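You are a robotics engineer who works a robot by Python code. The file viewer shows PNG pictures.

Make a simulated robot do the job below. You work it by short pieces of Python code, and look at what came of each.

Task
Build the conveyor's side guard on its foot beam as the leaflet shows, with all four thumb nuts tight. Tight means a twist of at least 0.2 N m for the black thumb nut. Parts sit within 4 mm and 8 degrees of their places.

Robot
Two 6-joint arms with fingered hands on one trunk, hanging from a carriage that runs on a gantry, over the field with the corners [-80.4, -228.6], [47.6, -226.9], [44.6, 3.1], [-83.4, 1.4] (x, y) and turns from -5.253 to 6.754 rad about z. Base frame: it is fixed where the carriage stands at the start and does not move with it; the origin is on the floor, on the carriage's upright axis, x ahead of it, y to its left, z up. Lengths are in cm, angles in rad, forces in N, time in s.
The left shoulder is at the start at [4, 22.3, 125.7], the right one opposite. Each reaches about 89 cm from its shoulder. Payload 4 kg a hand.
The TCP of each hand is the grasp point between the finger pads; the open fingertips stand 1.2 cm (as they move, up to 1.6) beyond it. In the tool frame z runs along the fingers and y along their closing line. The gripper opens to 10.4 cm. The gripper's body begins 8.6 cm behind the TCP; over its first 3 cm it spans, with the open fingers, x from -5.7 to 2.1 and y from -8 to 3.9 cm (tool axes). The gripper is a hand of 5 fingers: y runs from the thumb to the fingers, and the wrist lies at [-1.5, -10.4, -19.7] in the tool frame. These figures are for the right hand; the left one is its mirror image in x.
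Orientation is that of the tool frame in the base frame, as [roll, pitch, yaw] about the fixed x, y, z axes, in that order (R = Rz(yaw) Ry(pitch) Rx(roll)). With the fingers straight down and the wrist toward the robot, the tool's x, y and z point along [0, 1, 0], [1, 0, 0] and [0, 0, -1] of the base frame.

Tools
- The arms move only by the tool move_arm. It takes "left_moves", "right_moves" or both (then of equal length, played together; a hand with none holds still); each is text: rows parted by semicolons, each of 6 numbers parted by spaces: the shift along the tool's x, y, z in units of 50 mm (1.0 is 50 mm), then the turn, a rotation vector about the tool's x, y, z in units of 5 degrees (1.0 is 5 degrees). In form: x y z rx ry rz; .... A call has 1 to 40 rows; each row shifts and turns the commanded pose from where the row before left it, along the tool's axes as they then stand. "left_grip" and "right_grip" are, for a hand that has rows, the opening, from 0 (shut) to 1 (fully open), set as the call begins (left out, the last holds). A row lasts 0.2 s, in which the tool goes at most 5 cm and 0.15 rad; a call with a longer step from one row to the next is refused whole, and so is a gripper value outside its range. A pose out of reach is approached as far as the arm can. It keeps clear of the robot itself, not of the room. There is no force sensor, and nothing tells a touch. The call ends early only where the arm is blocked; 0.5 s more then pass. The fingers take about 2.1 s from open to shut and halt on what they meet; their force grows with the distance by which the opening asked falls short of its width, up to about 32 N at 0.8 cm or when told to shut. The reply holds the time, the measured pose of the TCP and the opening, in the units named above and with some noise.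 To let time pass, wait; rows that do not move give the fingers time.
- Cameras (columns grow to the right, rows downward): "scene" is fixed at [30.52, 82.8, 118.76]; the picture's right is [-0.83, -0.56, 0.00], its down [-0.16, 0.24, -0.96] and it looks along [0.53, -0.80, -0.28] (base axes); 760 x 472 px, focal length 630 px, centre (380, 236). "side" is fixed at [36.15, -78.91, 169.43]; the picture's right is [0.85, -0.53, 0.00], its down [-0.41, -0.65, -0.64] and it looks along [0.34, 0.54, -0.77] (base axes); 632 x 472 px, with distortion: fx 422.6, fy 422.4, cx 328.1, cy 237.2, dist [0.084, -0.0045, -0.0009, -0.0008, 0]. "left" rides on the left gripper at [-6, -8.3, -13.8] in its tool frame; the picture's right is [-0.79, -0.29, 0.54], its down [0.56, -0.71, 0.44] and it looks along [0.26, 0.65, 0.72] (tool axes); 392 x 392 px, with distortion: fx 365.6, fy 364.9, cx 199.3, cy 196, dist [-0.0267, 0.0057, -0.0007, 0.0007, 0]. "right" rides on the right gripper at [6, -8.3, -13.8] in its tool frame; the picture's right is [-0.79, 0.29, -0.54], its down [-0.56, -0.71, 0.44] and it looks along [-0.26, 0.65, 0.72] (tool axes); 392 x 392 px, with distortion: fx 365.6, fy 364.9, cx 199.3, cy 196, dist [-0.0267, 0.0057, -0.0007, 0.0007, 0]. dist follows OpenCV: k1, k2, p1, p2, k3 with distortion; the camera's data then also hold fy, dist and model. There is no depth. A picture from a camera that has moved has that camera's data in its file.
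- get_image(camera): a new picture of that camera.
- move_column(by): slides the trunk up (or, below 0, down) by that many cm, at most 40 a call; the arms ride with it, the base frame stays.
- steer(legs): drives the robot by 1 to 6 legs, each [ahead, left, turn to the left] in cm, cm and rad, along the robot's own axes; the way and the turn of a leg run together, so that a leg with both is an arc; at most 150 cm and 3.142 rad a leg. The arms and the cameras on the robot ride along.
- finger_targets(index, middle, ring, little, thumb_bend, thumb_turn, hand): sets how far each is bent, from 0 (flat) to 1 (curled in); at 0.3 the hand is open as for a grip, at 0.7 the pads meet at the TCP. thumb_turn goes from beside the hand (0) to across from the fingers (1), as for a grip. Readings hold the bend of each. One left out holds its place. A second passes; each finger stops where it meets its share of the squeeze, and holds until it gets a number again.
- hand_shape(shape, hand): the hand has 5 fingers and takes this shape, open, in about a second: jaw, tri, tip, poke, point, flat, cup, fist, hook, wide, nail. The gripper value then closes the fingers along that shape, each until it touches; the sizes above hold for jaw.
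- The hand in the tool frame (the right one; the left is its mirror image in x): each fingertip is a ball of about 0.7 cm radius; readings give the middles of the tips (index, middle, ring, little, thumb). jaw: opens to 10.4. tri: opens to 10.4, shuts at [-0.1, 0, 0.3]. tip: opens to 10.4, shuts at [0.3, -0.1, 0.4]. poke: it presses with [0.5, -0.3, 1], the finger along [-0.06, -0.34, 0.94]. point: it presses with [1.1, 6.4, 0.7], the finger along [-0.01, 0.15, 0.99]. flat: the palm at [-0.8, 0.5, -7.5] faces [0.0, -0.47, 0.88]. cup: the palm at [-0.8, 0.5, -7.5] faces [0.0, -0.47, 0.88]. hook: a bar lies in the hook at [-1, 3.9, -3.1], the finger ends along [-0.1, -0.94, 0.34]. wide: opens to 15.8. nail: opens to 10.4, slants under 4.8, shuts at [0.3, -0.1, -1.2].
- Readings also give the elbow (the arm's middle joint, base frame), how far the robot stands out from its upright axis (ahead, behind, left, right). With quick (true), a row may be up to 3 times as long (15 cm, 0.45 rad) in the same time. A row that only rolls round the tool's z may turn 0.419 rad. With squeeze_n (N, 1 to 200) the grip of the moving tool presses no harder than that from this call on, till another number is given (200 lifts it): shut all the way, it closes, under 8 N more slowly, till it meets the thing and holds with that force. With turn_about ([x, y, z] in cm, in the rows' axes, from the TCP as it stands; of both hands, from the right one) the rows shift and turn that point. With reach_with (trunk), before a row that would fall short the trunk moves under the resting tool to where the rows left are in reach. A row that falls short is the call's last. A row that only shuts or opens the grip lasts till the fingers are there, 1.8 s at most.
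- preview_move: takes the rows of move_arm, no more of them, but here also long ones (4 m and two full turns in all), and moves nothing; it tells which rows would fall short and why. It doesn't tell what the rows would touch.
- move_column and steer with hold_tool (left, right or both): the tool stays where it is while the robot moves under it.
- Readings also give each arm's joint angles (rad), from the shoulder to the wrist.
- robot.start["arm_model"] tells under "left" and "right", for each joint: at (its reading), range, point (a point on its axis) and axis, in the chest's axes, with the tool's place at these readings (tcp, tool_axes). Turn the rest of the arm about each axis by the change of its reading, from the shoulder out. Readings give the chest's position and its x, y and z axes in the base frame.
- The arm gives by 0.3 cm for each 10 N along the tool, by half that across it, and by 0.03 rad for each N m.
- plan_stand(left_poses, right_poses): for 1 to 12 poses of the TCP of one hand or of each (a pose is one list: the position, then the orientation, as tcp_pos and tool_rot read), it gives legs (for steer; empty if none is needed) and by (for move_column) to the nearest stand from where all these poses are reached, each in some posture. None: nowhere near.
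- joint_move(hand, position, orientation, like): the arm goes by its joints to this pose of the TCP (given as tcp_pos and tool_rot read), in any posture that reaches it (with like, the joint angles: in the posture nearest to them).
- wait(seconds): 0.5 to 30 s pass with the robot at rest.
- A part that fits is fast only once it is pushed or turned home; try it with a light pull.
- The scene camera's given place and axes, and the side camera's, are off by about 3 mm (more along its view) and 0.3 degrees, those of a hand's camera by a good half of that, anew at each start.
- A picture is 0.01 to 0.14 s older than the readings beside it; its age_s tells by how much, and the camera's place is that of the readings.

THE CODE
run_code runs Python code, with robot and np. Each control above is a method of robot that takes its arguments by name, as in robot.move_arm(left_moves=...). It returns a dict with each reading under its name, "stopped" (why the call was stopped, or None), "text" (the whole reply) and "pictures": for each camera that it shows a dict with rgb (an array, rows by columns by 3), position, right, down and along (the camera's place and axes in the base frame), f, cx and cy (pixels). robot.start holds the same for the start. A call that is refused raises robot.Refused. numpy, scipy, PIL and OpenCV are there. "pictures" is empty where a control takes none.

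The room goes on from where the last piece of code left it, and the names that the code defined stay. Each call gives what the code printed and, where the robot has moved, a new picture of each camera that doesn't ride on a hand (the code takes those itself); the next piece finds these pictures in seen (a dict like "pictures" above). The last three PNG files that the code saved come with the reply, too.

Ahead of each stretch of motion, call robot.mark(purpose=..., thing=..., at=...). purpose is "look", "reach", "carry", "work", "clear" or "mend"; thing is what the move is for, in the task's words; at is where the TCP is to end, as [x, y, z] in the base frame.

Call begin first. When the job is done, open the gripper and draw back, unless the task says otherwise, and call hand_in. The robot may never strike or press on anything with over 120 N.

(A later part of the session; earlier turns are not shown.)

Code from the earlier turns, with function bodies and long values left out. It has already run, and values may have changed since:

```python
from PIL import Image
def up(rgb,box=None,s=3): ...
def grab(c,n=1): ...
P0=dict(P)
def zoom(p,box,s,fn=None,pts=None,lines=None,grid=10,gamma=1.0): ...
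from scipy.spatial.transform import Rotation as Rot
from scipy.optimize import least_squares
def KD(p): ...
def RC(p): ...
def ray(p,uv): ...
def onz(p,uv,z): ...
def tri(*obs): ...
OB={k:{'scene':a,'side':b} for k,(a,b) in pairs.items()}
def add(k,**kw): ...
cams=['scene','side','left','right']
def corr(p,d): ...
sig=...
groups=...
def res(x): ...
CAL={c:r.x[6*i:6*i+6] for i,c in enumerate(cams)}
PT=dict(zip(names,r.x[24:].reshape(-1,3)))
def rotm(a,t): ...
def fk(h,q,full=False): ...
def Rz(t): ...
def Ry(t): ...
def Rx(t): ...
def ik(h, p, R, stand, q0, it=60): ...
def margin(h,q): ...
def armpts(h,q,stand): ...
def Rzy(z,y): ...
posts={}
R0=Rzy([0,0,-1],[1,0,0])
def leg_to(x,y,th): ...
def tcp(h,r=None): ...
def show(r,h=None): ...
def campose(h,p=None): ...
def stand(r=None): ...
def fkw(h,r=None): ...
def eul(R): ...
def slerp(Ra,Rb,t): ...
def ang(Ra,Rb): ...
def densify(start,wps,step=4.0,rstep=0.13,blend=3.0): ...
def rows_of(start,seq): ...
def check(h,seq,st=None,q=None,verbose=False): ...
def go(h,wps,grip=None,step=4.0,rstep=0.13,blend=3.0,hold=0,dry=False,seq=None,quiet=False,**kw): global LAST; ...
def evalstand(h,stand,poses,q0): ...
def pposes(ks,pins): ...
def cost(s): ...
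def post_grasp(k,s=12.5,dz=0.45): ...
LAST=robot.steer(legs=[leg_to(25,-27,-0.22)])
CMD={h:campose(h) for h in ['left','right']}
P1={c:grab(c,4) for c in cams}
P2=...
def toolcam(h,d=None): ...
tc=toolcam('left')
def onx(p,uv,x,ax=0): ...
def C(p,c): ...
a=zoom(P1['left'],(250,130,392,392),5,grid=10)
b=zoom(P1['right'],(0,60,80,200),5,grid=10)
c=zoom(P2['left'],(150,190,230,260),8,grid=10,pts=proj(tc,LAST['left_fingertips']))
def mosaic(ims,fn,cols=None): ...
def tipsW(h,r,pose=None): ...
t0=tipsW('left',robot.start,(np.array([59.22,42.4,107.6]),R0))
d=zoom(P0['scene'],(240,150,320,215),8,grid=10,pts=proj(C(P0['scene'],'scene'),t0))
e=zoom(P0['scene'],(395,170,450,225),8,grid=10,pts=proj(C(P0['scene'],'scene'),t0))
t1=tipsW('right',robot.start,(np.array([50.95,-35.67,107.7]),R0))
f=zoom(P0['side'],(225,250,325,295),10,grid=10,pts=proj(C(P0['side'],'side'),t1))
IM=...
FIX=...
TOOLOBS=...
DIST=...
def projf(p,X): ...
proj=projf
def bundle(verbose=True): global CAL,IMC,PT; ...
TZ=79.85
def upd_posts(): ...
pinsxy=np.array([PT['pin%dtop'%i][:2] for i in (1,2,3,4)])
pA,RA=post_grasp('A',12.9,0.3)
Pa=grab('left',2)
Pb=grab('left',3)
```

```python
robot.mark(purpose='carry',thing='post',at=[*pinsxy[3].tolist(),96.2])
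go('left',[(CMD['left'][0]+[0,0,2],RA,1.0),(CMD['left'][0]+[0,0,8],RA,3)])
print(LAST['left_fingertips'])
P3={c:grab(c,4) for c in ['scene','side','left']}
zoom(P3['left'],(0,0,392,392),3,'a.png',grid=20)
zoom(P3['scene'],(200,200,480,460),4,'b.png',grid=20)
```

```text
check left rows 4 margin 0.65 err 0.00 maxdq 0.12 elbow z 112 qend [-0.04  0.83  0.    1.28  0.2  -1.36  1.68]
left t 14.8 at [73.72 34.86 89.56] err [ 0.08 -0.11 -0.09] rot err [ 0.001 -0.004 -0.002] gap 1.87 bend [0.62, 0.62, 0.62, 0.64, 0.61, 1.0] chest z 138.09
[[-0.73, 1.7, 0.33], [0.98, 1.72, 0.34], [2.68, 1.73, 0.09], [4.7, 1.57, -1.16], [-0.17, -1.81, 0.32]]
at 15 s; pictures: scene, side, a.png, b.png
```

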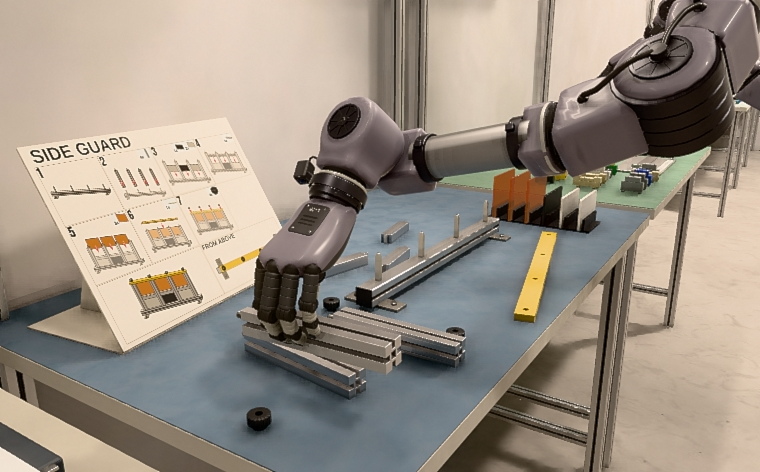

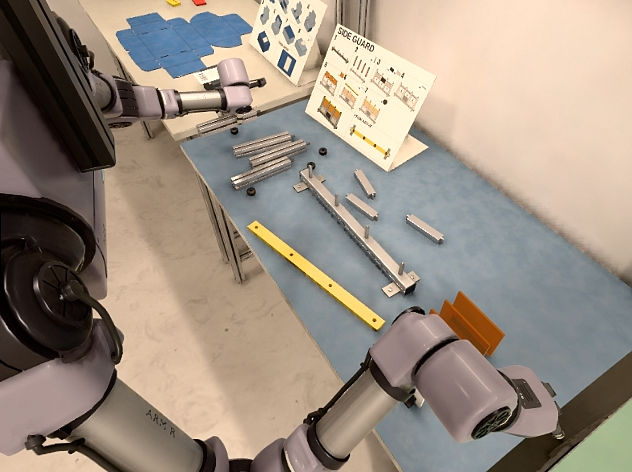

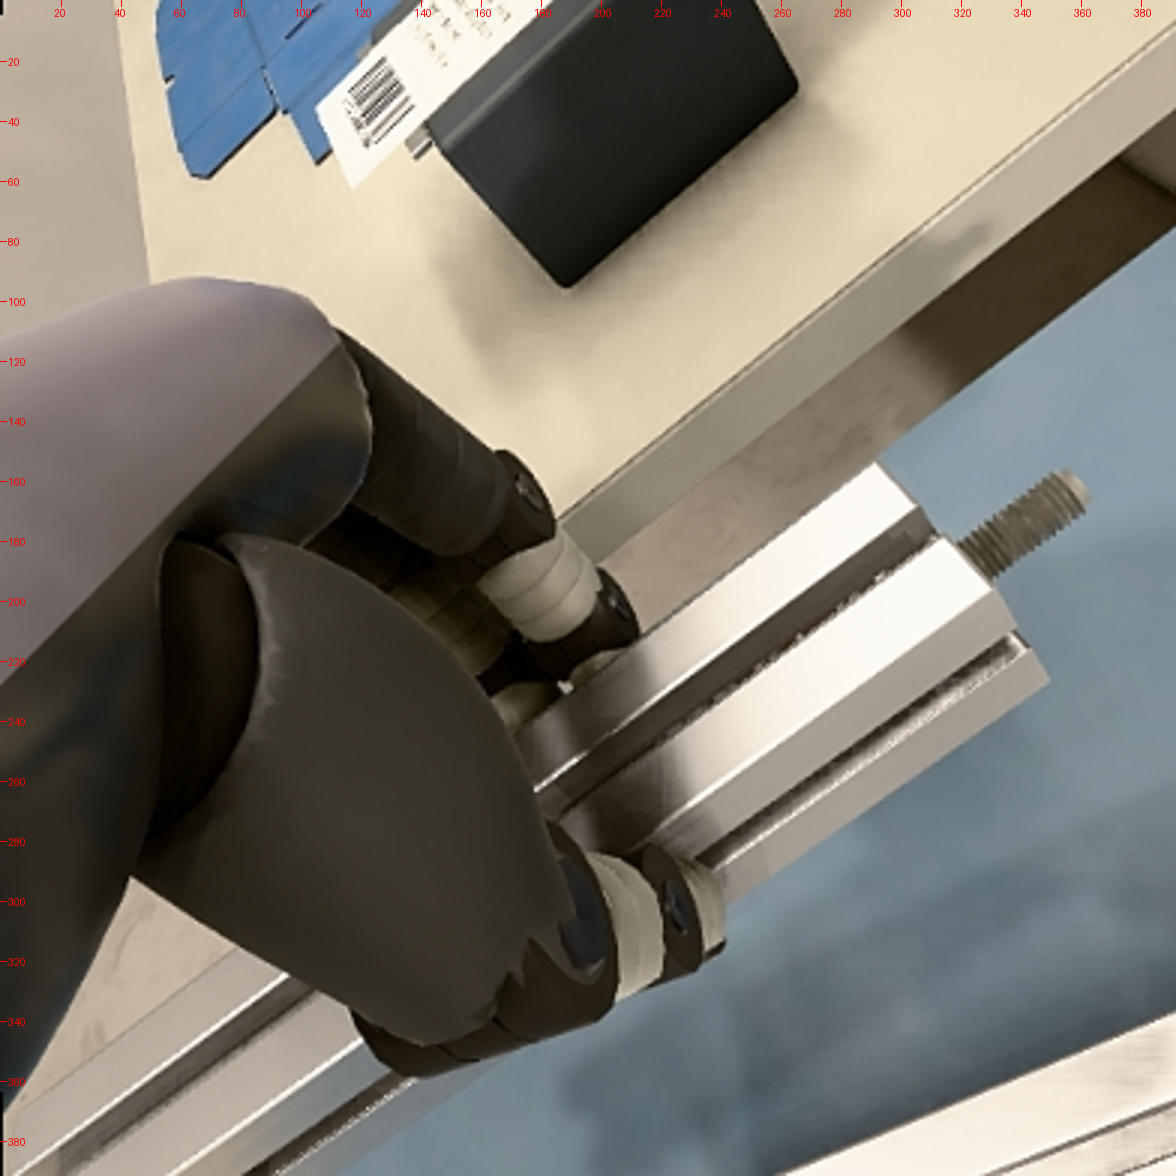

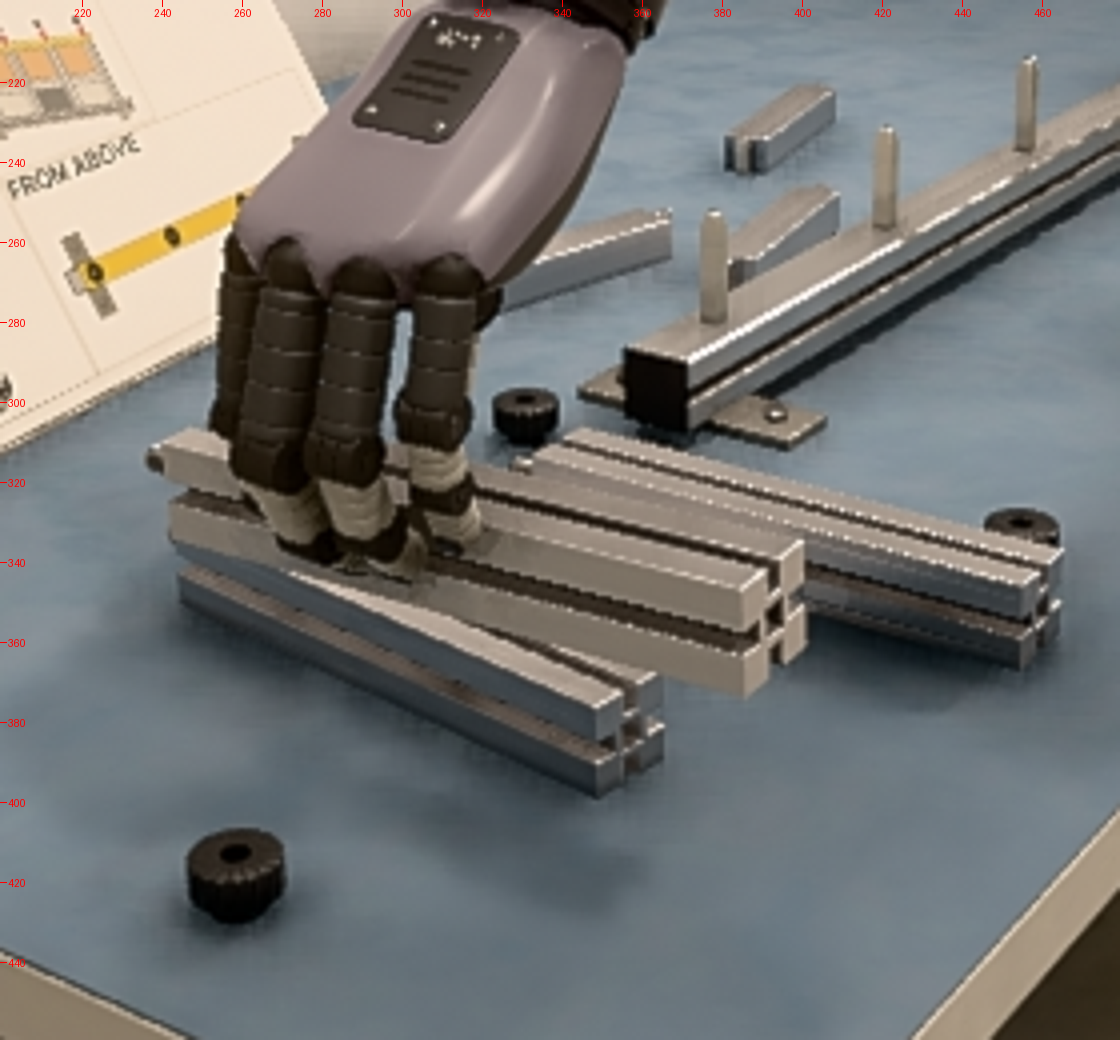

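```python
from scipy.ndimage import map_coordinates, gaussian_filter
PL=19.27;SH=0.33
def post_model():
    E=[];ax=[np.array(v,float) for v in [(1,0,0),(0,1,0),(-1,0,0),(0,-1,0)]];Z=np.array([0,0,1.])
    for i in range(4):
        n=ax[i];t=ax[(i+1)%4]
        c=1.5*n+1.5*t;E.append((c,c+PL*Z,[n,t],1.0))
        for s in(-1,1):
            c=1.5*n+s*SH*t;E.append((c,c+PL*Z,[n],0.6))
            for z,nz in((0,-Z),(PL,Z)): E.append((1.5*n+s*SH*t+z*Z,1.5*n+s*1.5*t+z*Z,[n,nz],1.0))
    return E
def box_model(lo,hi,w=1.0):
    lo=np.array(lo,float);hi=np.array(hi,float);E=[];I=np.eye(3)
    for a in range(3):
        b,c=[k for k in range(3) if k!=a]
        for sb in(0,1):
            for sc in(0,1):
                p=lo.copy();p[b]=[lo,hi][sb][b];p[c]=[lo,hi][sc][c];q=p.copy();q[a]=hi[a]
                E.append((p,q,[I[b]*(2*sb-1),I[c]*(2*sc-1)],w))
    return E
POST=post_model()
def hand_caps(h,r=None,pose=None):
    r=r or LAST;p,R=pose or campose(h);m=np.array([-1,1,1.]) if h=='left' else np.ones(3)
    T=np.array(r[h+'_fingertips'])*m;caps=[]
    kn=np.array([[1.5,2.2,-7.8],[-0.8,2.6,-8],[-3,2.4,-7.8],[-5,1.8,-8]])
    for i in range(4):
        dip=T[i]+[0.05,1.1,-1.4];pip=np.array([(T[i][0]+kn[i][0])/2,T[i][1]*0.6+2.4,-3.8])
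        caps+=[(T[i],dip,.85),(dip,pip,1.0),(pip,kn[i],1.15)]
    ip=T[4]+[0,-0.6,-1.7];mc=np.array([0,T[4][1]*0.6-1.9,-4.5])
    caps+=[(T[4],ip,1.0),(ip,mc,1.25),(mc,np.array([0,-3.5,-8.5]),1.9)]
    caps+=[(np.array([-0.2,0.8,-9]),np.array([-0.5,-4,-14.]),2.4),(np.array([-3.6,0.8,-9]),np.array([-2.5,-4,-14.]),2.4),(np.array([-1.5,-5,-15.]),np.array([-1.5,-10.4,-19.7]),4.3)]
    caps=[(p+R@(a*m),p+R@(b*m),rr) for a,b,rr in caps]
    A=armpts(h,np.array(r[h+'_joint angles']),stand(r))
    return caps+[(A[1],A[2],7),(A[2],A[3],7),(A[3],A[4],4.5),(A[4],A[5],5.5)]
def occluded(cam,X,caps):
    occ=np.zeros(len(X),bool);o=cam['position'];d=X-o;L=np.linalg.norm(d,axis=1);d=d/L[:,None]
    for a,b,r in caps:
        n=max(2,int(np.linalg.norm(b-a)/(0.5*r))+1)
        for c in np.linspace(a,b,n):
            if np.linalg.norm(c-o)<r+1.5: continue
            t=np.clip(d@(c-o),0,L);occ|=np.linalg.norm(o+d*t[:,None]-c,axis=1)<r
    return occ
def samples(cam,E,p,R,caps,sp=5):
    Xs=[];Ds=[];W=[];H,Wd=cam['rgb'].shape[:2]
    for a,b,ns,w in E:
        A=p+R@a;B=p+R@b;v=cam['position']-(A+B)/2;v/=np.linalg.norm(v)
        if max((R@n)@v for n in ns)<(0.05 if len(ns)>1 else 0.25): continue
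        if min((A-cam['position'])@cam['along'],(B-cam['position'])@cam['along'])<2: continue
        uv=proj(cam,[A,B]);l=np.linalg.norm(uv[1]-uv[0])
        if l<3: continue
        n=min(60,max(1,int(l/sp)))
        for s in (np.arange(n)+.5)/n: Xs.append(a+(b-a)*s);Ds.append((b-a)/np.linalg.norm(b-a));W.append(w*min(1,l/n/4))
    if not Xs: return np.zeros((0,3)),np.zeros((0,3)),np.zeros(0)
    Xs=np.array(Xs);Ds=np.array(Ds);W=np.array(W);Xw=Xs@R.T+p;uv=proj(cam,Xw)
    ok=(uv[:,0]>3)&(uv[:,1]>3)&(uv[:,0]<Wd-4)&(uv[:,1]<H-4)&~occluded(cam,Xw,caps)
    return Xs[ok],Ds[ok],W[ok]
def search(cam,Xw,Dw,rad,minmag=4):
    uv=proj(cam,Xw);t=proj(cam,Xw+0.05*Dw)-uv;t/=np.linalg.norm(t,axis=1)[:,None];n=np.column_stack([-t[:,1],t[:,0]])
    s=np.arange(-rad-1,rad+1.01,0.25);al=np.array([-1.5,-.75,0,.75,1.5])
    G=uv[:,None,None,:]+n[:,None,None,:]*s[None,:,None,None]+t[:,None,None,:]*al[None,None,:,None]
    im=cam['rgb'].astype(float)
    pr=np.stack([map_coordinates(im[:,:,c],[G[...,1],G[...,0]],order=1,mode='nearest').mean(2) for c in range(3)],-1)
    pr=gaussian_filter(pr,(0,1.5,0));g=np.linalg.norm(np.gradient(pr,axis=1),axis=2)*4/np.sqrt(3)
    pk=np.zeros_like(g,bool);pk[:,1:-1]=(g[:,1:-1]>=g[:,2:])&(g[:,1:-1]>g[:,:-2])
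    sc=np.sqrt(g)*np.exp(-0.5*(s/(0.6*rad))**2)*pk*(np.abs(s)<=rad)*(g>minmag)
    j=np.clip(sc.argmax(1),1,len(s)-2);i=np.arange(len(j));ok=sc[i,j]>0
    den=g[i,j-1]-2*g[i,j]+g[i,j+1];off=np.where(np.abs(den)>1e-9,0.5*(g[i,j-1]-g[i,j+1])/np.where(den==0,1,den),0)
    return uv+n*(s[j]+0.25*np.clip(off,-1,1))[:,None],n,ok,g[i,j]
def fit(E,p,R,views,caps=(),rads=(5,3,2,1.5),prior=(1,1,1,.1,.1,.1),pivot=None,verbose=True):
    """views: calibrated cams (with rgb). prior in world axes, about pivot (object frame)"""
    p0,R0_=np.array(p,float),R;pv=np.zeros(3) if pivot is None else np.array(pivot,float);x=np.zeros(6)
    def pose(x):
        R=Rot.from_rotvec(x[3:]).as_matrix()@R0_;return p0+R0_@pv+x[:3]-R@pv,R
    for rad in rads:
        p,R=pose(x);M=[]
        for cam in views:
            Xs,Ds,W=samples(cam,E,p,R,caps)
            if len(Xs)==0: continue
            sc=1.0 if np.linalg.norm(p-cam['position'])<45 else 0.6
            t,n,ok,g=search(cam,Xs@R.T+p,Ds@R.T,max(1.2,rad*sc))
            M.append((cam,Xs[ok],t[ok],n[ok],W[ok]*np.clip(g[ok]/15,0.3,1)))
        def res(x,split=False):
            p,R=pose(x);o=[((proj(c,X@R.T+p)-t)*n).sum(1)*w/0.5 for c,X,t,n,w in M if len(X)]
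            return o if split else np.concatenate(o+[x/np.array(prior)])
        r=least_squares(res,x,loss='soft_l1',x_scale=np.array(prior));x=r.x
    if verbose:
        cov=np.linalg.inv(r.jac.T@r.jac);print('fit n',[len(o) for o in res(x,True)],'rms px',[round(float(np.sqrt(np.mean(o**2))*.5),2) for o in res(x,True)],'dx',x.round(3),'sd',np.sqrt(np.diag(cov)).round(3))
    return pose(x)
def overlay(cam,objs,box=None,s=None,caps=(),gamma=1.0,size=700,pts=None,margin_=12):
    L=[];U=[]
    for E,p,R in objs:
        Xs,Ds,W=samples(cam,E,p,R,caps,sp=3)
        if len(Xs):
            Xw=Xs@R.T+p;a=proj(cam,Xw);t=proj(cam,Xw+0.05*Ds@R.T)-a;t/=np.linalg.norm(t,axis=1)[:,None];L+=list(zip(a-0.5*t,a+0.5*t));U.append(a)
    if box is None:
        U=np.vstack(U);H,W=cam['rgb'].shape[:2]
        box=(max(0,int(U[:,0].min())-margin_),max(0,int(U[:,1].min())-margin_),min(W,int(U[:,0].max())+margin_),min(H,int(U[:,1].max())+margin_))
    s=s or size/max(box[2]-box[0],box[3]-box[1])
    return zoom(cam,box,s,lines=L,grid=20 if s<5 else 10,gamma=gamma,pts=None if pts is None else proj(cam,pts))
def fitpts(obs,p,R):
    def pose(x): return p+x[:3],Rot.from_rotvec(x[3:]).as_matrix()@R
    def res(x):
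        a,B=pose(x);return np.concatenate([proj(c,a+B@np.array(X,float))[0]-uv for c,X,uv in obs]+[x/np.array([3,3,3,.5,.5,.5])])
    r=least_squares(res,np.zeros(6));print('pts res',r.fun[:-6].round(1));return pose(r.x)
# post frame in tool frame: Zp=-x_tool ; Xp=+y_tool ; Yp = Zp x Xp = -z_tool
RPT=np.column_stack([[0,1,0],[0,0,-1],[-1,0,0]]).astype(float)
tp,tR=campose('left',P3['left'])
cl,cs=C(P3['left'],'left'),C(P3['scene'],'scene')
pp,pR=tp+tR@np.array([12.9,0,0.3]),tR@RPT
pp,pR=fitpts([(cl,(1.5,1.5,PL),(291.5,153.3)),(cl,(-1.5,1.5,PL),(331.3,195.3)),(cl,(-1.5,-1.5,PL),(349.5,226.3)),(cs,(1.5,-1.5,0),(386.5,373.5)),(cs,(-1.5,1.5,0),(400,334.5)),(cs,(1.5,1.5,0),(384.5,346.5))],pp,pR)
caps=hand_caps('left',pose=(tp,tR))
pp,pR=fit(POST,pp,pR,[cl,cs],caps,rads=(3,2,1.5),pivot=(0,0,10))
def inhand(pp,pR,tp,tR): return tR.T@(pp-tp),tR.T@pR
IH=inhand(pp,pR,tp,tR);print(IH[0],np.degrees(Rot.from_matrix(IH[1]@RPT.T).as_rotvec()))
mosaic([overlay(cl,[(POST,pp,pR)],caps=caps,size=1100),overlay(cs,[(POST,pp,pR)],caps=caps,size=1100)],'a.png',1)
```

```text
pts res [ 0.8 -0.6 -0.1 -0.2 -0.6  0.5 -0.1  0.5  0.4 -0.2  0.6  0.1]
fit n [179, 144] rms px [0.39, 0.26] dx [-0.    -0.072  0.019 -0.004 -0.009 -0.002] sd [0.009 0.006 0.006 0.003 0.001 0.001]
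[12.956 -1.016  0.087] [ 2.078  1.578 -4.73 ]
at 15 s; pictures: a.png
```

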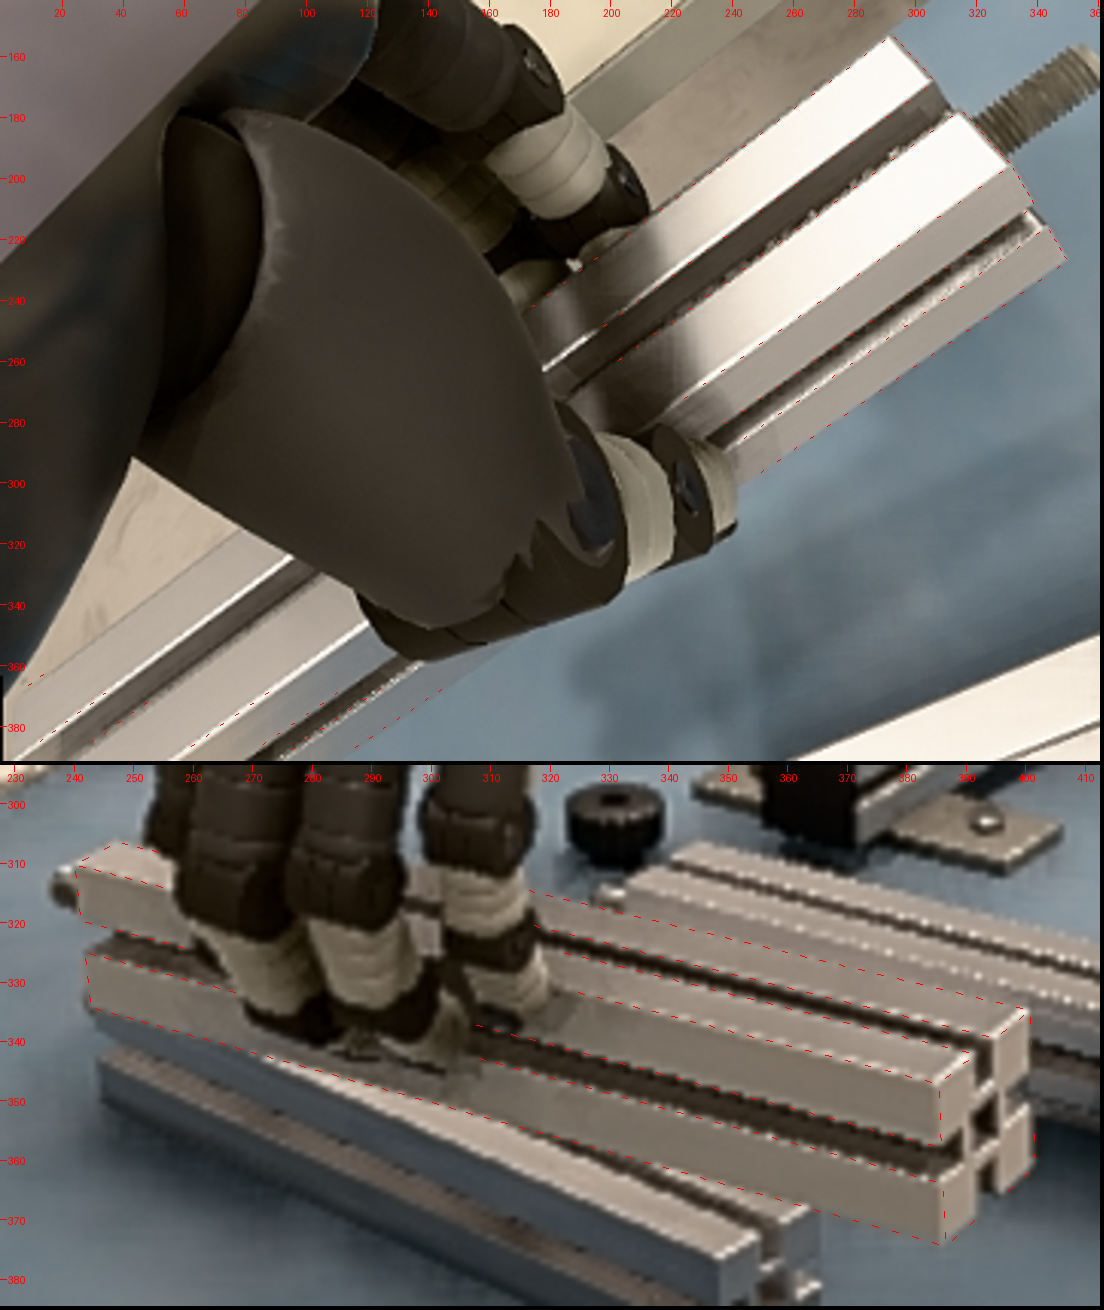

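```python
def shift(E,d): return [(a+d,b+d,n,w) for a,b,n,w in E]
PINY=[21,7,-7,-21]
def pin_model(hw=0.45):
    E=[]
    for y in PINY: E+=[e for e in shift(box_model([-hw,-hw,0.2],[hw,hw,3.9]),np.array([0,y,0.])) if abs(e[0][2]-e[1][2])>1]
    return E
BEAM=box_model([-1.5,-25,-3],[1.5,25,0])
BEAM=[e for e in BEAM if max(e[0][2],e[1][2])>-1]
bp=np.r_[pinsxy.mean(0),PT['beamNL'][2]];d=pinsxy[0]-pinsxy[3];bR=Rz(np.arctan2(-d[0],d[1]));print(bp,eul(bR))
V=[IMC['scene'],IMC['side'],IMC['right']]
capsR0=hand_caps('right',robot.start,(np.array([50.95,-35.67,107.7]),R0))
bp2,bR2=fit(BEAM+pin_model(),bp,bR,V,capsR0,rads=(2,1.5),prior=(1,1,1,.001,.01,.02));print(bp2,eul(bR2))
for y in PINY: print(bp2+bR2@[0,y,4.85])
mosaic([overlay(V[0],[(BEAM+pin_model(),bp2,bR2)],size=1400),overlay(V[2],[(BEAM+pin_model(),bp2,bR2)],size=1400,caps=capsR0)],'a.png',1)
overlay(V[1],[(BEAM+pin_model(),bp2,bR2)],size=1300).save('b.png')
```

```text
[ 82.819 -16.313  83.302] [0.    0.    0.013]
fit n [104, 79, 104] rms px [0.37, 0.4, 0.38] dx [ 0.034 -0.028 -0.031 -0.     0.001  0.002] sd [0.02  0.017 0.021 0.001 0.005 0.001]
[ 82.854 -16.341  83.272] [-0.     0.001  0.015]
[82.548  4.659 88.113]
[82.754 -9.34  88.119]
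[ 82.96  -23.338  88.125]
[ 83.166 -37.337  88.131]
at 15 s; pictures: b.png
```

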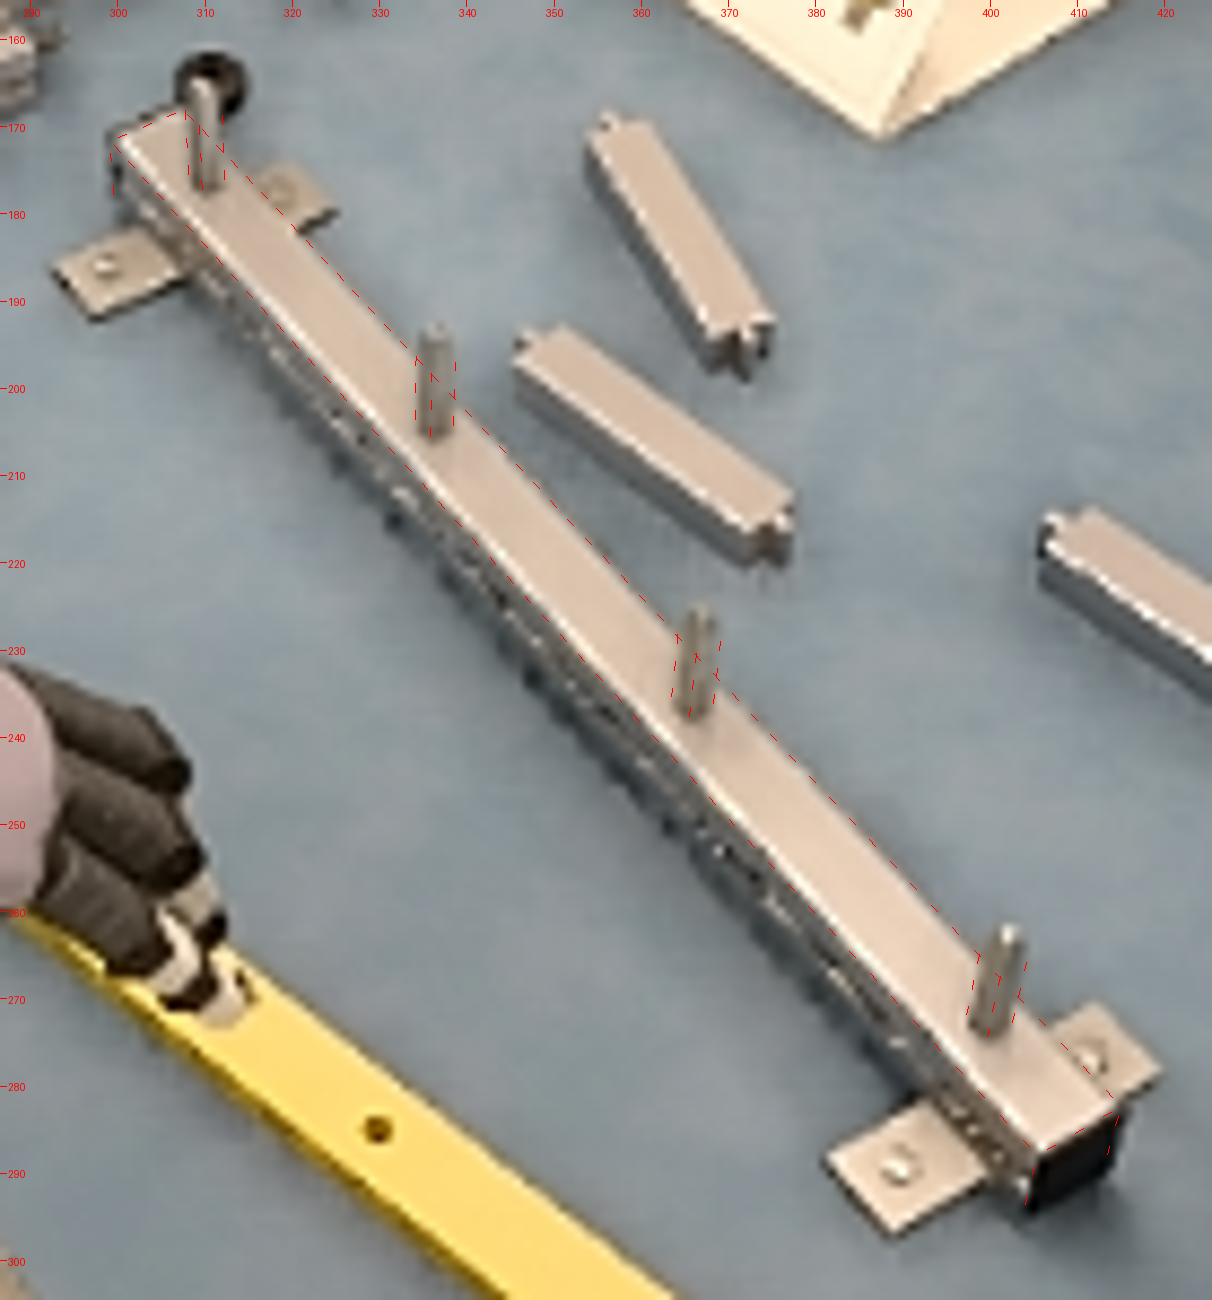

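```python
bp2,bR2=fit(BEAM+pin_model(0.39),bp2,bR2,V,capsR0,rads=(2,1.5),prior=(1,1,1,.001,.005,.02));print(bp2,eul(bR2))
for y in PINY: print(bp2+bR2@[0,y,4.85])
mosaic([overlay(V[0],[(BEAM+pin_model(.39),bp2,bR2)],size=1200),overlay(V[2],[(BEAM+pin_model(.39),bp2,bR2)],box=(0,0,215,160),size=1200,caps=capsR0)],'a.png',1)
print(Image.open('a.png').size)
```

```text
fit n [103, 79, 105] rms px [0.31, 0.39, 0.3] dx [-0.016  0.011  0.013 -0.    -0.001  0.   ] sd [0.018 0.015 0.019 0.001 0.004 0.001]
[ 82.837 -16.33   83.285] [-0.001 -0.     0.015]
[82.525  4.67  88.122]
[82.733 -9.328 88.131]
[ 82.94  -23.327  88.14 ]
[ 83.147 -37.325  88.149]
(1204, 1806)
at 15 s; pictures: a.png
```

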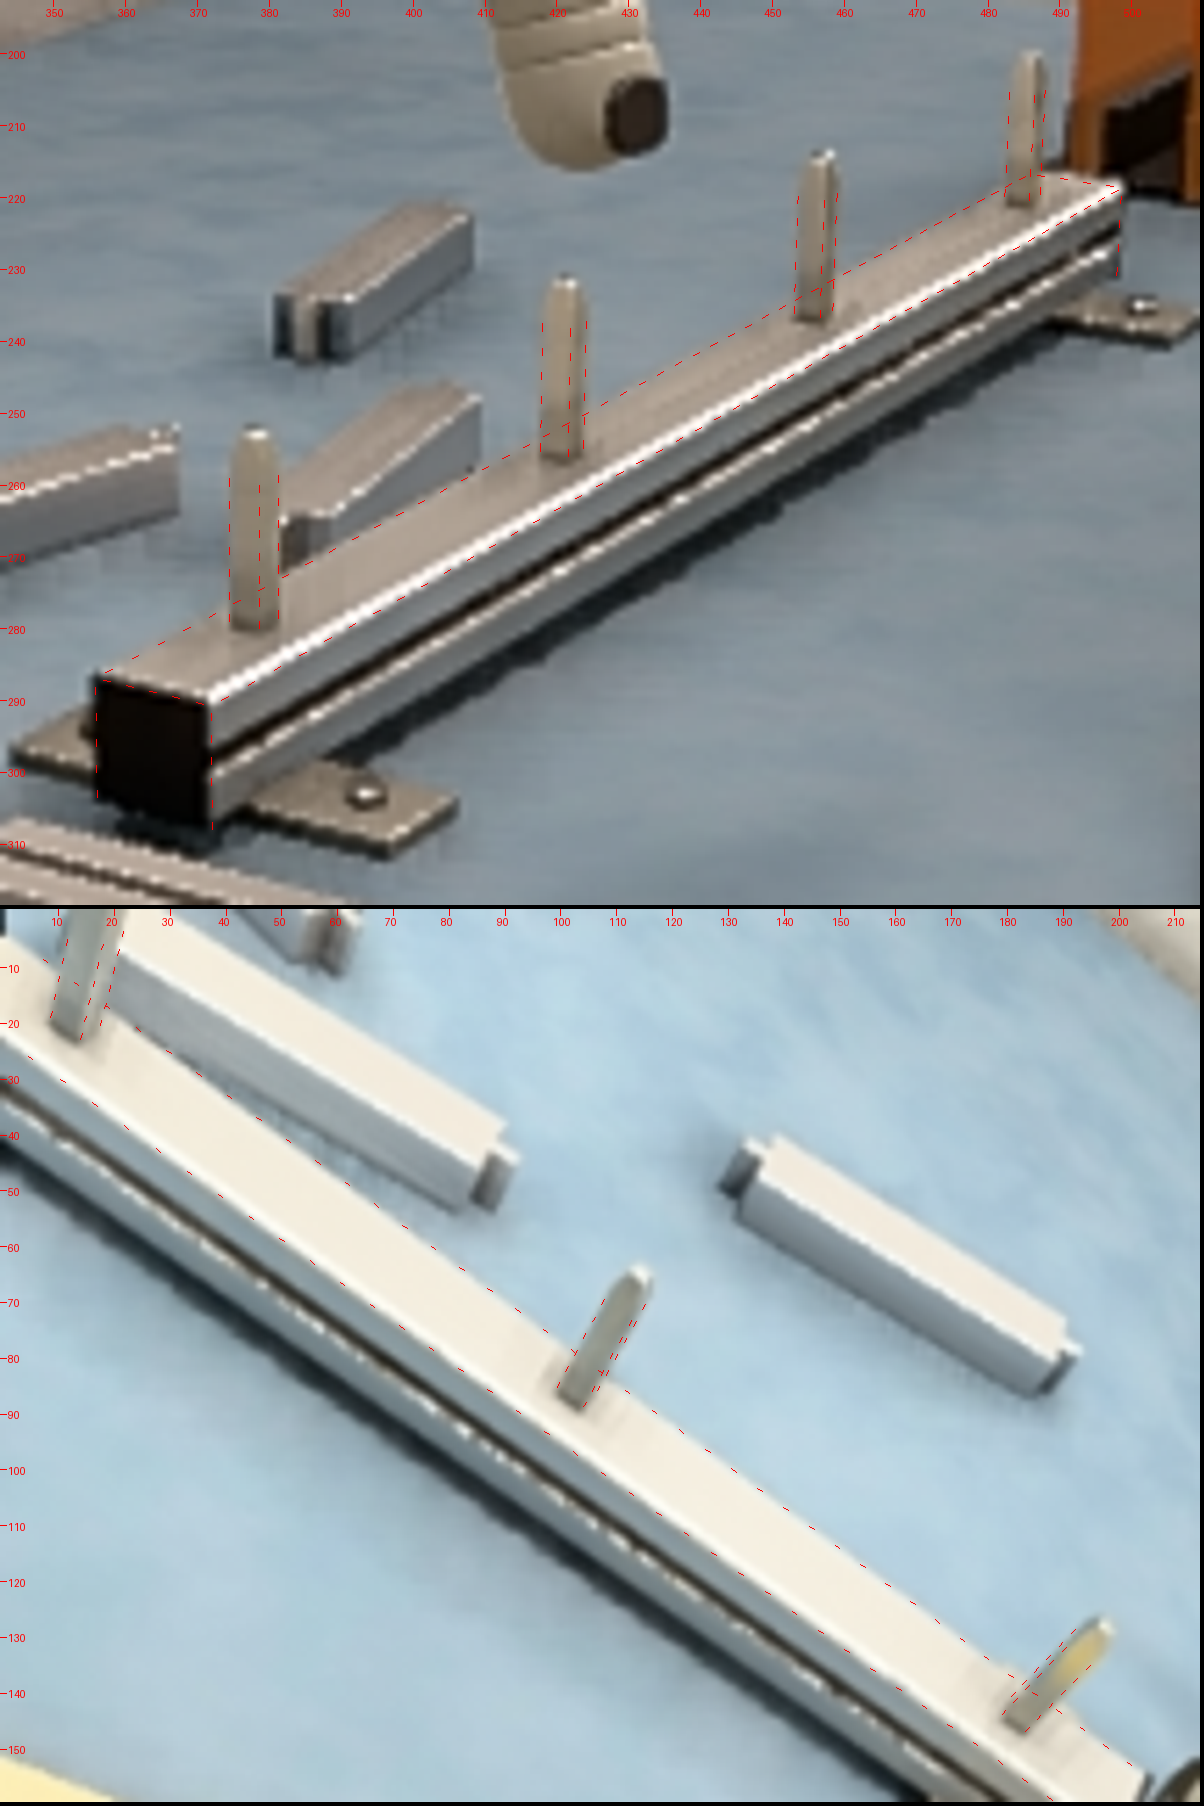

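```python
BP=np.array([82.83,-16.33,83.29]);BR=Rz(0.0145)
def B(x,y,z): return BP+BR@np.array([x,y,z],float)
def tool_for(pp,pR,IH):
    R=pR@IH[1].T;return pp-R@IH[0],R
def lowpts(seq,IH):
    return np.array([p+R@IH[0] for p,R in seq])
def safe_go(h,wps,**kw):
    seq=go(h,wps,dry=True,**{k:v for k,v in kw.items() if k in('step','rstep','blend','seq')})
    pv=robot.preview_move(**{h+'_moves':rows_of(CMD[h],seq[:40])})['text']
    if 'every row is in reach' not in pv: print(pv);raise Exception('preview')
    return go(h,wps,quiet=True,**kw)
th,Rh=tool_for(B(0,PINY[3],4.85+1.0),BR,IH)
p0,Ra=CMD['left']
wps=[(np.array([74,18,100.]),slerp(Ra,Rh,0.4)),(np.array([79,-14,106.]),slerp(Ra,Rh,0.85)),(th+[0,0,2.5],Rh),(th,Rh,1.3)]
seq=go('left',wps,dry=True);print(lowpts(seq,IH).round(1))
```

```text
check left rows 23 margin 0.05 err 14.82 maxdq 0.66 elbow z 104 qend [ 0.15 -0.07  0.    1.54  1.46 -0.65  0.06]
[[ 60.8  32.9  90.1]
 [ 61.   31.2  90.6]
 [ 61.4  29.3  91.1]
 [ 61.9  27.4  91.5]
 [ 62.5  25.3  92. ]
 [ 63.3  23.1  92.5]
 [ 64.4  20.2  92.7]
 [ 65.7  16.6  92.5]
 [ 67.1  12.8  92.4]
 [ 68.6   8.9  92.4]
 [ 70.1   4.9  92.4]
 [ 71.7   0.8  92.5]
 [ 73.3  -3.4  92.7]
 [ 74.8  -7.7  92.9]
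 [ 76.4 -12.1  93.1]
 [ 77.6 -16.3  93. ]
 [ 78.7 -20.4  92.7]
 [ 79.8 -24.6  92.4]
 [ 80.9 -28.8  92.1]
 [ 82.  -33.   91.9]
 [ 83.  -36.4  91.4]
 [ 83.1 -37.3  90.4]
 [ 83.1 -37.3  89.1]]
at 15 s; pictures: none, as the robot has not moved
```

```python
check('left',seq,verbose=True)
def score(h,seq,st=None,q=None):
    st=st or stand();q=np.array(LAST[h+'_joint angles']) if q is None else q;w=9;dq=0
    for p,R in seq:
        q2,e=ik(h,p,R,st,q,25);dq=max(dq,np.abs(q2-q).max());q=q2
        if e>0.05: return -e,dq
        w=min(w,margin(h,q),abs(q[5])-0.15,1.4-q[1],q[3]-0.2)
    return w,dq
def qpath(h,qa,qb,n,st=None):
    st=st or stand();Cz=Rz(st[2]);o=np.array([st[0],st[1],st[3]]);out=[]
    for t in np.linspace(0,1,n+1)[1:]:
        a,Bm=fk(h,qa*(1-t)+qb*t);out.append((Cz@a+o,Cz@Bm))
    return out
qa=np.array(LAST['left_joint angles']);qb,_=ik('left',th+[0,0,2.5],Rh,stand(),np.array([0.15,-0.07,0,1.54,1.46,-.65,.06]))
sq=qpath('left',qa,qb,12)
print(np.hstack([np.array([p for p,R in sq]),lowpts(sq,IH)]).round(1))
```

```text
[73.7 32.4 91.2] [-0.21  0.94  0.    1.48  0.35 -1.3   1.79] 0.0
[73.8 29.8 92.8] [-0.41  1.1   0.    1.64  0.48 -1.16  1.96] 0.0
[73.8 27.3 94.3] [-0.82  1.48  0.    1.76  0.55 -0.81  2.4 ] 0.65
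[73.9 24.7 95.9] [-0.85  1.5   0.    1.86  0.57 -0.68  2.4 ] 6.92
[73.9 22.2 97.5] [-0.95  1.6   0.    1.97  0.64 -0.48  2.4 ] 13.93
[74.  19.6 99. ] [-0.96  1.57  0.    1.97  0.54 -0.37  2.4 ] 14.82
[ 74.3  16.5 100.2] [-0.96  1.46  0.    1.81 -0.11 -0.29  2.93] 7.23
[ 74.8  12.8 101. ] [-0.81  1.29  0.    1.85 -0.09 -0.35  2.7 ] 4.6
[ 75.4   9.  101.7] [-0.79  1.28  0.    1.86 -0.24 -0.27  2.73] 6.49
[ 76.    5.2 102.4] [-0.76  1.25  0.    1.89 -0.36 -0.22  2.96] 5.57
[ 76.6   1.4 103.1] [-0.67  1.11  0.    1.97 -0.11 -0.22  2.57] 0.0
[ 77.2  -2.4 103.8] [-0.52  0.9   0.    2.07  0.39 -0.31  1.91] 0.0
[ 77.8  -6.2 104.5] [-0.41  0.76  0.    2.09  0.64 -0.37  1.55] 0.0
[ 78.4 -10.  105.2] [-0.32  0.63  0.    2.09  0.85 -0.41  1.27] 0.0
[ 79.  -13.8 105.8] [-0.24  0.52  0.    2.06  1.05 -0.45  1.01] 0.0
[ 79.6 -17.6 105.8] [-0.16  0.38  0.    2.03  1.08 -0.52  0.87] 0.0
[ 80.3 -21.4 105.6] [-0.1   0.26  0.    1.98  1.11 -0.58  0.73] 0.0
[ 81.  -25.3 105.3] [-0.04  0.15  0.    1.91  1.15 -0.62  0.6 ] 0.0
[ 81.7 -29.1 105.1] [ 0.02  0.05  0.    1.84  1.19 -0.64  0.47] 0.0
[ 82.4 -32.9 104.9] [ 0.08 -0.02  0.    1.74  1.26 -0.65  0.34] 0.0
[ 82.9 -36.  104.4] [ 0.13 -0.06  0.    1.64  1.36 -0.66  0.19] 0.0
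[ 83.1 -36.9 103.4] [ 0.15 -0.08  0.    1.59  1.4  -0.65  0.13] 0.0
[ 83.1 -36.9 102.1] [ 0.15 -0.07  0.    1.54  1.46 -0.65  0.06] 0.0
check left rows 23 margin 0.05 err 14.82 maxdq 0.66 elbow z 104 qend [ 0.15 -0.07  0.    1.54  1.46 -0.65  0.06]
[[ 74.7  28.5  85.8  61.7  29.9  85.7]
 [ 75.7  21.6  83.   63.1  24.6  82.2]
 [ 76.8  14.4  81.3  64.8  18.8  79.4]
 [ 77.9   7.2  80.7  66.6  12.7  77.2]
 [ 78.9   0.1  81.1  68.6   6.1  75.8]
 [ 79.8  -6.8  82.4  70.8  -0.7  75.3]
 [ 80.6 -13.3  84.6  73.   -7.5  75.7]
 [ 81.3 -19.3  87.5  75.2 -14.3  77.2]
 [ 81.9 -24.7  91.1  77.4 -20.9  79.6]
 [ 82.4 -29.4  95.3  79.5 -27.   82.9]
 [ 82.8 -33.5  99.8  81.4 -32.5  86.9]
 [ 83.1 -36.9 104.6  83.1 -37.3  91.6]]
at 15 s; pictures: none, as the robot has not moved
```

```python
def obox(c,R,h): return (np.array(c,float),R,np.array(h,float))
OBS={'table':obox((92,-15,TZ-2),np.eye(3),(36,60,2)),'beam':obox(B(0,0,-1.7),BR,(1.5,25,1.7)),
     'rack':obox((77.5,-57.7,TZ+5.3),np.eye(3),(12,6.3,5.3))}
for i,y in enumerate(PINY): OBS['pin%d'%i]=obox(B(0,y,2.4),BR,(.4,.4,2.45))
for k in 'BCD':
    o=posts[k];OBS['post'+k]=obox(o['n']+o['d']*10.6,Rz(np.arctan2(o['d'][1],o['d'][0])),(10.7,1.5,1.5))
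TL,_=tri((IMC['scene'],(15.5,147.5)),(IMC['side'],(337.5,23)));print('leaflet top left',TL,PT['leafBL'],PT['leafBR'])
e1=PT['leafBR']-PT['leafBL'];e2=TL-PT['leafBL'];Rl=Rzy(np.cross(e1,e2),e2)
OBS['leaflet']=obox(PT['leafBL']+e1/2+e2/2,Rl,(np.linalg.norm(e1)/2,np.linalg.norm(e2)/2,0.3))
def sdbox(X,b):
    q=np.abs((X-b[0])@b[1])-b[2];return np.linalg.norm(np.maximum(q,0),axis=1)+np.minimum(q.max(1),0)
def tips_for(gap,h):
    y=gap/2+0.75;m=np.array([-1,1,1.]) if h=='left' else np.ones(3)
    return np.array([[0.6+gap*.05,y,.4],[-1,y,.4],[-2.6-gap*.05,y,0],[-4.5-gap*.1,y+.1,-1.2],[0,-y-.1,.3]])*m
def spheres(caps):
    Cc=[];Rr=[]
    for a,b,r in caps:
        n=max(2,int(np.linalg.norm(b-a)/(0.8*r))+1);Cc+=list(np.linspace(a,b,n));Rr+=[r]*n
    return np.array(Cc),np.array(Rr)
def hand_sph(h,tips):
    r={h+'_fingertips':tips,h+'_joint angles':LAST[h+'_joint angles'],'chest position':LAST['chest position'],'chest axes':LAST['chest axes']}
    caps=hand_caps(h,r,(np.zeros(3),np.eye(3)))[:-4];m=np.array([-1,1,1.]) if h=='left' else np.ones(3)
    caps.append((np.array([6,-8.3,-13.8])*m+[0,-.8,-.9],np.array([6.3,-10,-15.7])*m,2.2))
    return spheres(caps)
def clearance(h,seq,tips=None,held=None,st=None,q=None,skip=(),obs=None):
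    """returns worst joint margin, worst clearance and with what"""
    st=st or stand();q=np.array(LAST[h+'_joint angles']) if q is None else q
    Cs,Rs=hand_sph(h,LAST[h+'_fingertips'] if tips is None else tips)
    if held is not None: Cs=np.vstack([Cs,held[0]]);Rs=np.r_[Rs,held[1]]
    w=9;dq=0;cl=[]
    for j,(p,R) in enumerate(seq):
        q2,e=ik(h,p,R,st,q,25);dq=max(dq,np.abs(q2-q).max());q=q2
        if e>0.05: return -e,9,[(-9,'reach',j)],q
        w=min(w,margin(h,q),abs(q[5])-0.15,1.45-q[1],q[3]-0.15)
        A=armpts(h,q,st);Ca,Ra_=spheres([(A[1],A[2],7),(A[2],A[3],7.5),(A[3],A[4],4.5),(A[4],A[5],5.5)])
        X=np.vstack([Cs@R.T+p,Ca]);rr=np.r_[Rs,Ra_]
        cl.append(min((float((sdbox(X,b)-rr).min()),k,j) for k,b in (obs or OBS).items() if k not in skip))
    return w,dq,cl,q
def held_post(IH):
    c,r=spheres([(IH[0]+IH[1]@[0,0,1.5],IH[0]+IH[1]@[0,0,PL],2.0)]);return c,r
def plan(h,goal,mids,held=None,tips=None,n=60,need=2.0,tail=(),head=(),seed=0,st=None,start=None,q=None,spread=(4,4,2,.12),skipends=(1,1)):
    """mids: list of [x,y,z,frac]; random search"""
    rng=np.random.default_rng(seed);start=start or CMD[h];Ra=head[-1][1] if head else start[1]
    def mk(m): return list(head)+[(v[:3],slerp(Ra,goal[1],np.clip(v[3],0,1))) for v in m]+[goal]
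    def ev(m):
        seq=densify(start,mk(m),blend=5);w,dq,cl,_=clearance(h,seq,tips,held,st,q)
        if cl[0][1]=='reach': return 1000-w,w,dq,cl[0]
        c=min(cl[skipends[0]:len(cl)-skipends[1]] or cl);P_=np.array([start[0]]+[p for p,R in seq])
        return len(seq)*.5+np.linalg.norm(np.diff(P_,axis=0),axis=1).sum()/4+np.linalg.norm(np.diff(P_,2,axis=0),axis=1).sum()*.3+40*max(0,.25-w)+15*max(0,dq-.3)+10*max(0,need-c[0]),w,dq,c
    m=np.array(mids,float);best=ev(m)
    for i in range(n):
        m2=m+rng.normal(size=m.shape)*np.array(spread)*(1.5 if best[0]>500 else 1-0.7*i/n);e=ev(m2)
        if e[0]<best[0]: m,best=m2,e
    print('plan',np.round(best[:3],2),best[3],m.round(2).tolist())
    return densify(start,mk(m)+list(tail),blend=5)
import time;t_=time.time()
seq=plan('left',(th+[0,0,2.5],Rh),[[80,14,96,.15],[84,-14,104,.65]],held=held_post(IH),tail=[(th,Rh,1.3)])
print(time.time()-t_)
print(np.hstack([np.array([p for p,R in seq]),lowpts(seq,IH)]).round(1));check('left',seq)
```

```text
leaflet top left [115.365  40.666 106.408] [100.45   38.7    80.073] [105.892  -3.076  80.318]
plan [28.66  0.31  0.25] (3.036717654819432, 'pin2', 15) [[77.81, 14.92, 96.33, 0.35], [84.13, -18.63, 103.85, 0.74]]
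7.850719213485718
[[ 74.4  31.5  90.8  61.4  32.   89.7]
 [ 75.1  27.9  92.   62.4  29.3  89.8]
 [ 75.8  24.4  93.2  63.4  26.5  89.8]
 [ 76.6  20.9  94.3  64.7  23.6  89.9]
 [ 77.3  17.4  95.5  66.   20.5  89.9]
 [ 78.   13.7  96.5  67.4  17.2  89.9]
 [ 78.7  10.   97.4  68.7  13.6  90.1]
 [ 79.5   6.1  98.3  70.    9.9  90.2]
 [ 80.2   2.3  99.2  71.4   6.1  90.3]
 [ 80.9  -1.5 100.   72.9   2.3  90.5]
 [ 81.6  -5.3 100.9  74.3  -1.7  90.7]
 [ 82.3  -9.2 101.7  75.8  -5.7  91. ]
 [ 83.1 -13.  102.6  77.4  -9.7  91.4]
 [ 83.6 -16.8 103.3  78.7 -13.9  91.6]
 [ 83.9 -20.7 103.8  79.9 -18.3  91.7]
 [ 83.8 -24.7 104.1  80.8 -22.8  91.6]
 [ 83.5 -28.6 104.3  81.6 -27.5  91.5]
 [ 83.3 -32.5 104.4  82.4 -32.1  91.5]
 [ 83.2 -35.3 104.1  83.2 -35.7  91.1]
 [ 83.1 -36.8 103.4  83.1 -37.3  90.4]
 [ 83.1 -36.9 102.1  83.1 -37.3  89.1]]
check left rows 21 margin 0.33 err 0.00 maxdq 0.28 elbow z 104 qend [ 0.15 -0.07  0.    1.54  1.46 -0.65  0.06]
at 15 s; pictures: none, as the robot has not moved
```

```python
safe_go('left',None,seq=seq)
def look_post(IH,i,cs=('left','scene','side'),rads=(6,4,2.5,1.5),extra=[]):
    Pk={c:grab(c,4) for c in set(cs)|{'left'}};tp,tR=campose('left',Pk['left'])
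    caps=hand_caps('left',pose=(tp,tR))+hand_caps('right')+extra
    V=[C(Pk[c],c) for c in cs]
    pp,pR=tp+tR@IH[0],tR@IH[1]
    pp,pR=fit(POST,pp,pR,V,caps,rads=rads,pivot=(0,0,12),prior=(.5,.5,.5,.05,.05,.05))
    IH2=inhand(pp,pR,tp,tR)
    print('in hand',IH2[0],np.degrees(Rot.from_matrix(IH2[1]@RPT.T).as_rotvec()))
    print('bottom rel pin',BR.T@(pp-B(0,PINY[i],0)),'tilt deg',np.degrees(Rot.from_matrix(BR.T@pR).as_rotvec()))
    for v,c in zip(V,cs):
        if c!='left':
            a,b=fit(POST,pp,pR,[v],caps,rads=(1.5,),pivot=(0,0,0),prior=(.1,.1,.1,.003,.003,.003),verbose=False);print(' only',c,(a-pp).round(3))
    mosaic([overlay(v,[(POST,pp,pR)]+([] if c=='left' else [(pin_model(.39)[4*i:4*i+4],BP,BR)]),caps=caps,size=750 if c!='left' else 700) for v,c in zip(V,cs)],'a.png')
    return IH2,(pp,pR),(tp,tR),V
IH2,(pp,pR),(tp,tR),V=look_post(IH,3)
```

```text
check left rows 21 margin 0.33 err 0.00 maxdq 0.28 elbow z 104 qend [ 0.15 -0.07  0.    1.54  1.46 -0.65  0.06]
left t 19.5 at [ 82.84 -36.63 102.32] err [-0.22  0.24  0.2 ] rot err [-0.002  0.004  0.001] gap 1.82 bend [0.63, 0.62, 0.62, 0.63, 0.61, 1.0] chest z 138.1
fit n [169, 40, 83] rms px [0.25, 0.34, 0.27] dx [ 0.098 -0.051 -0.125  0.003 -0.009 -0.007] sd [0.01  0.016 0.006 0.002 0.002 0.003]
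in hand [13.097 -0.826  0.11 ] [ 2.481  1.709 -4.234]
bottom rel pin [-0.07   0.203  5.921] tilt deg [ 0.067 -0.25  -0.347]
 only scene [ 0.047  0.015 -0.008]
 only side [ 0.011  0.003 -0.027]
at 19 s; pictures: scene, side, a.png
```

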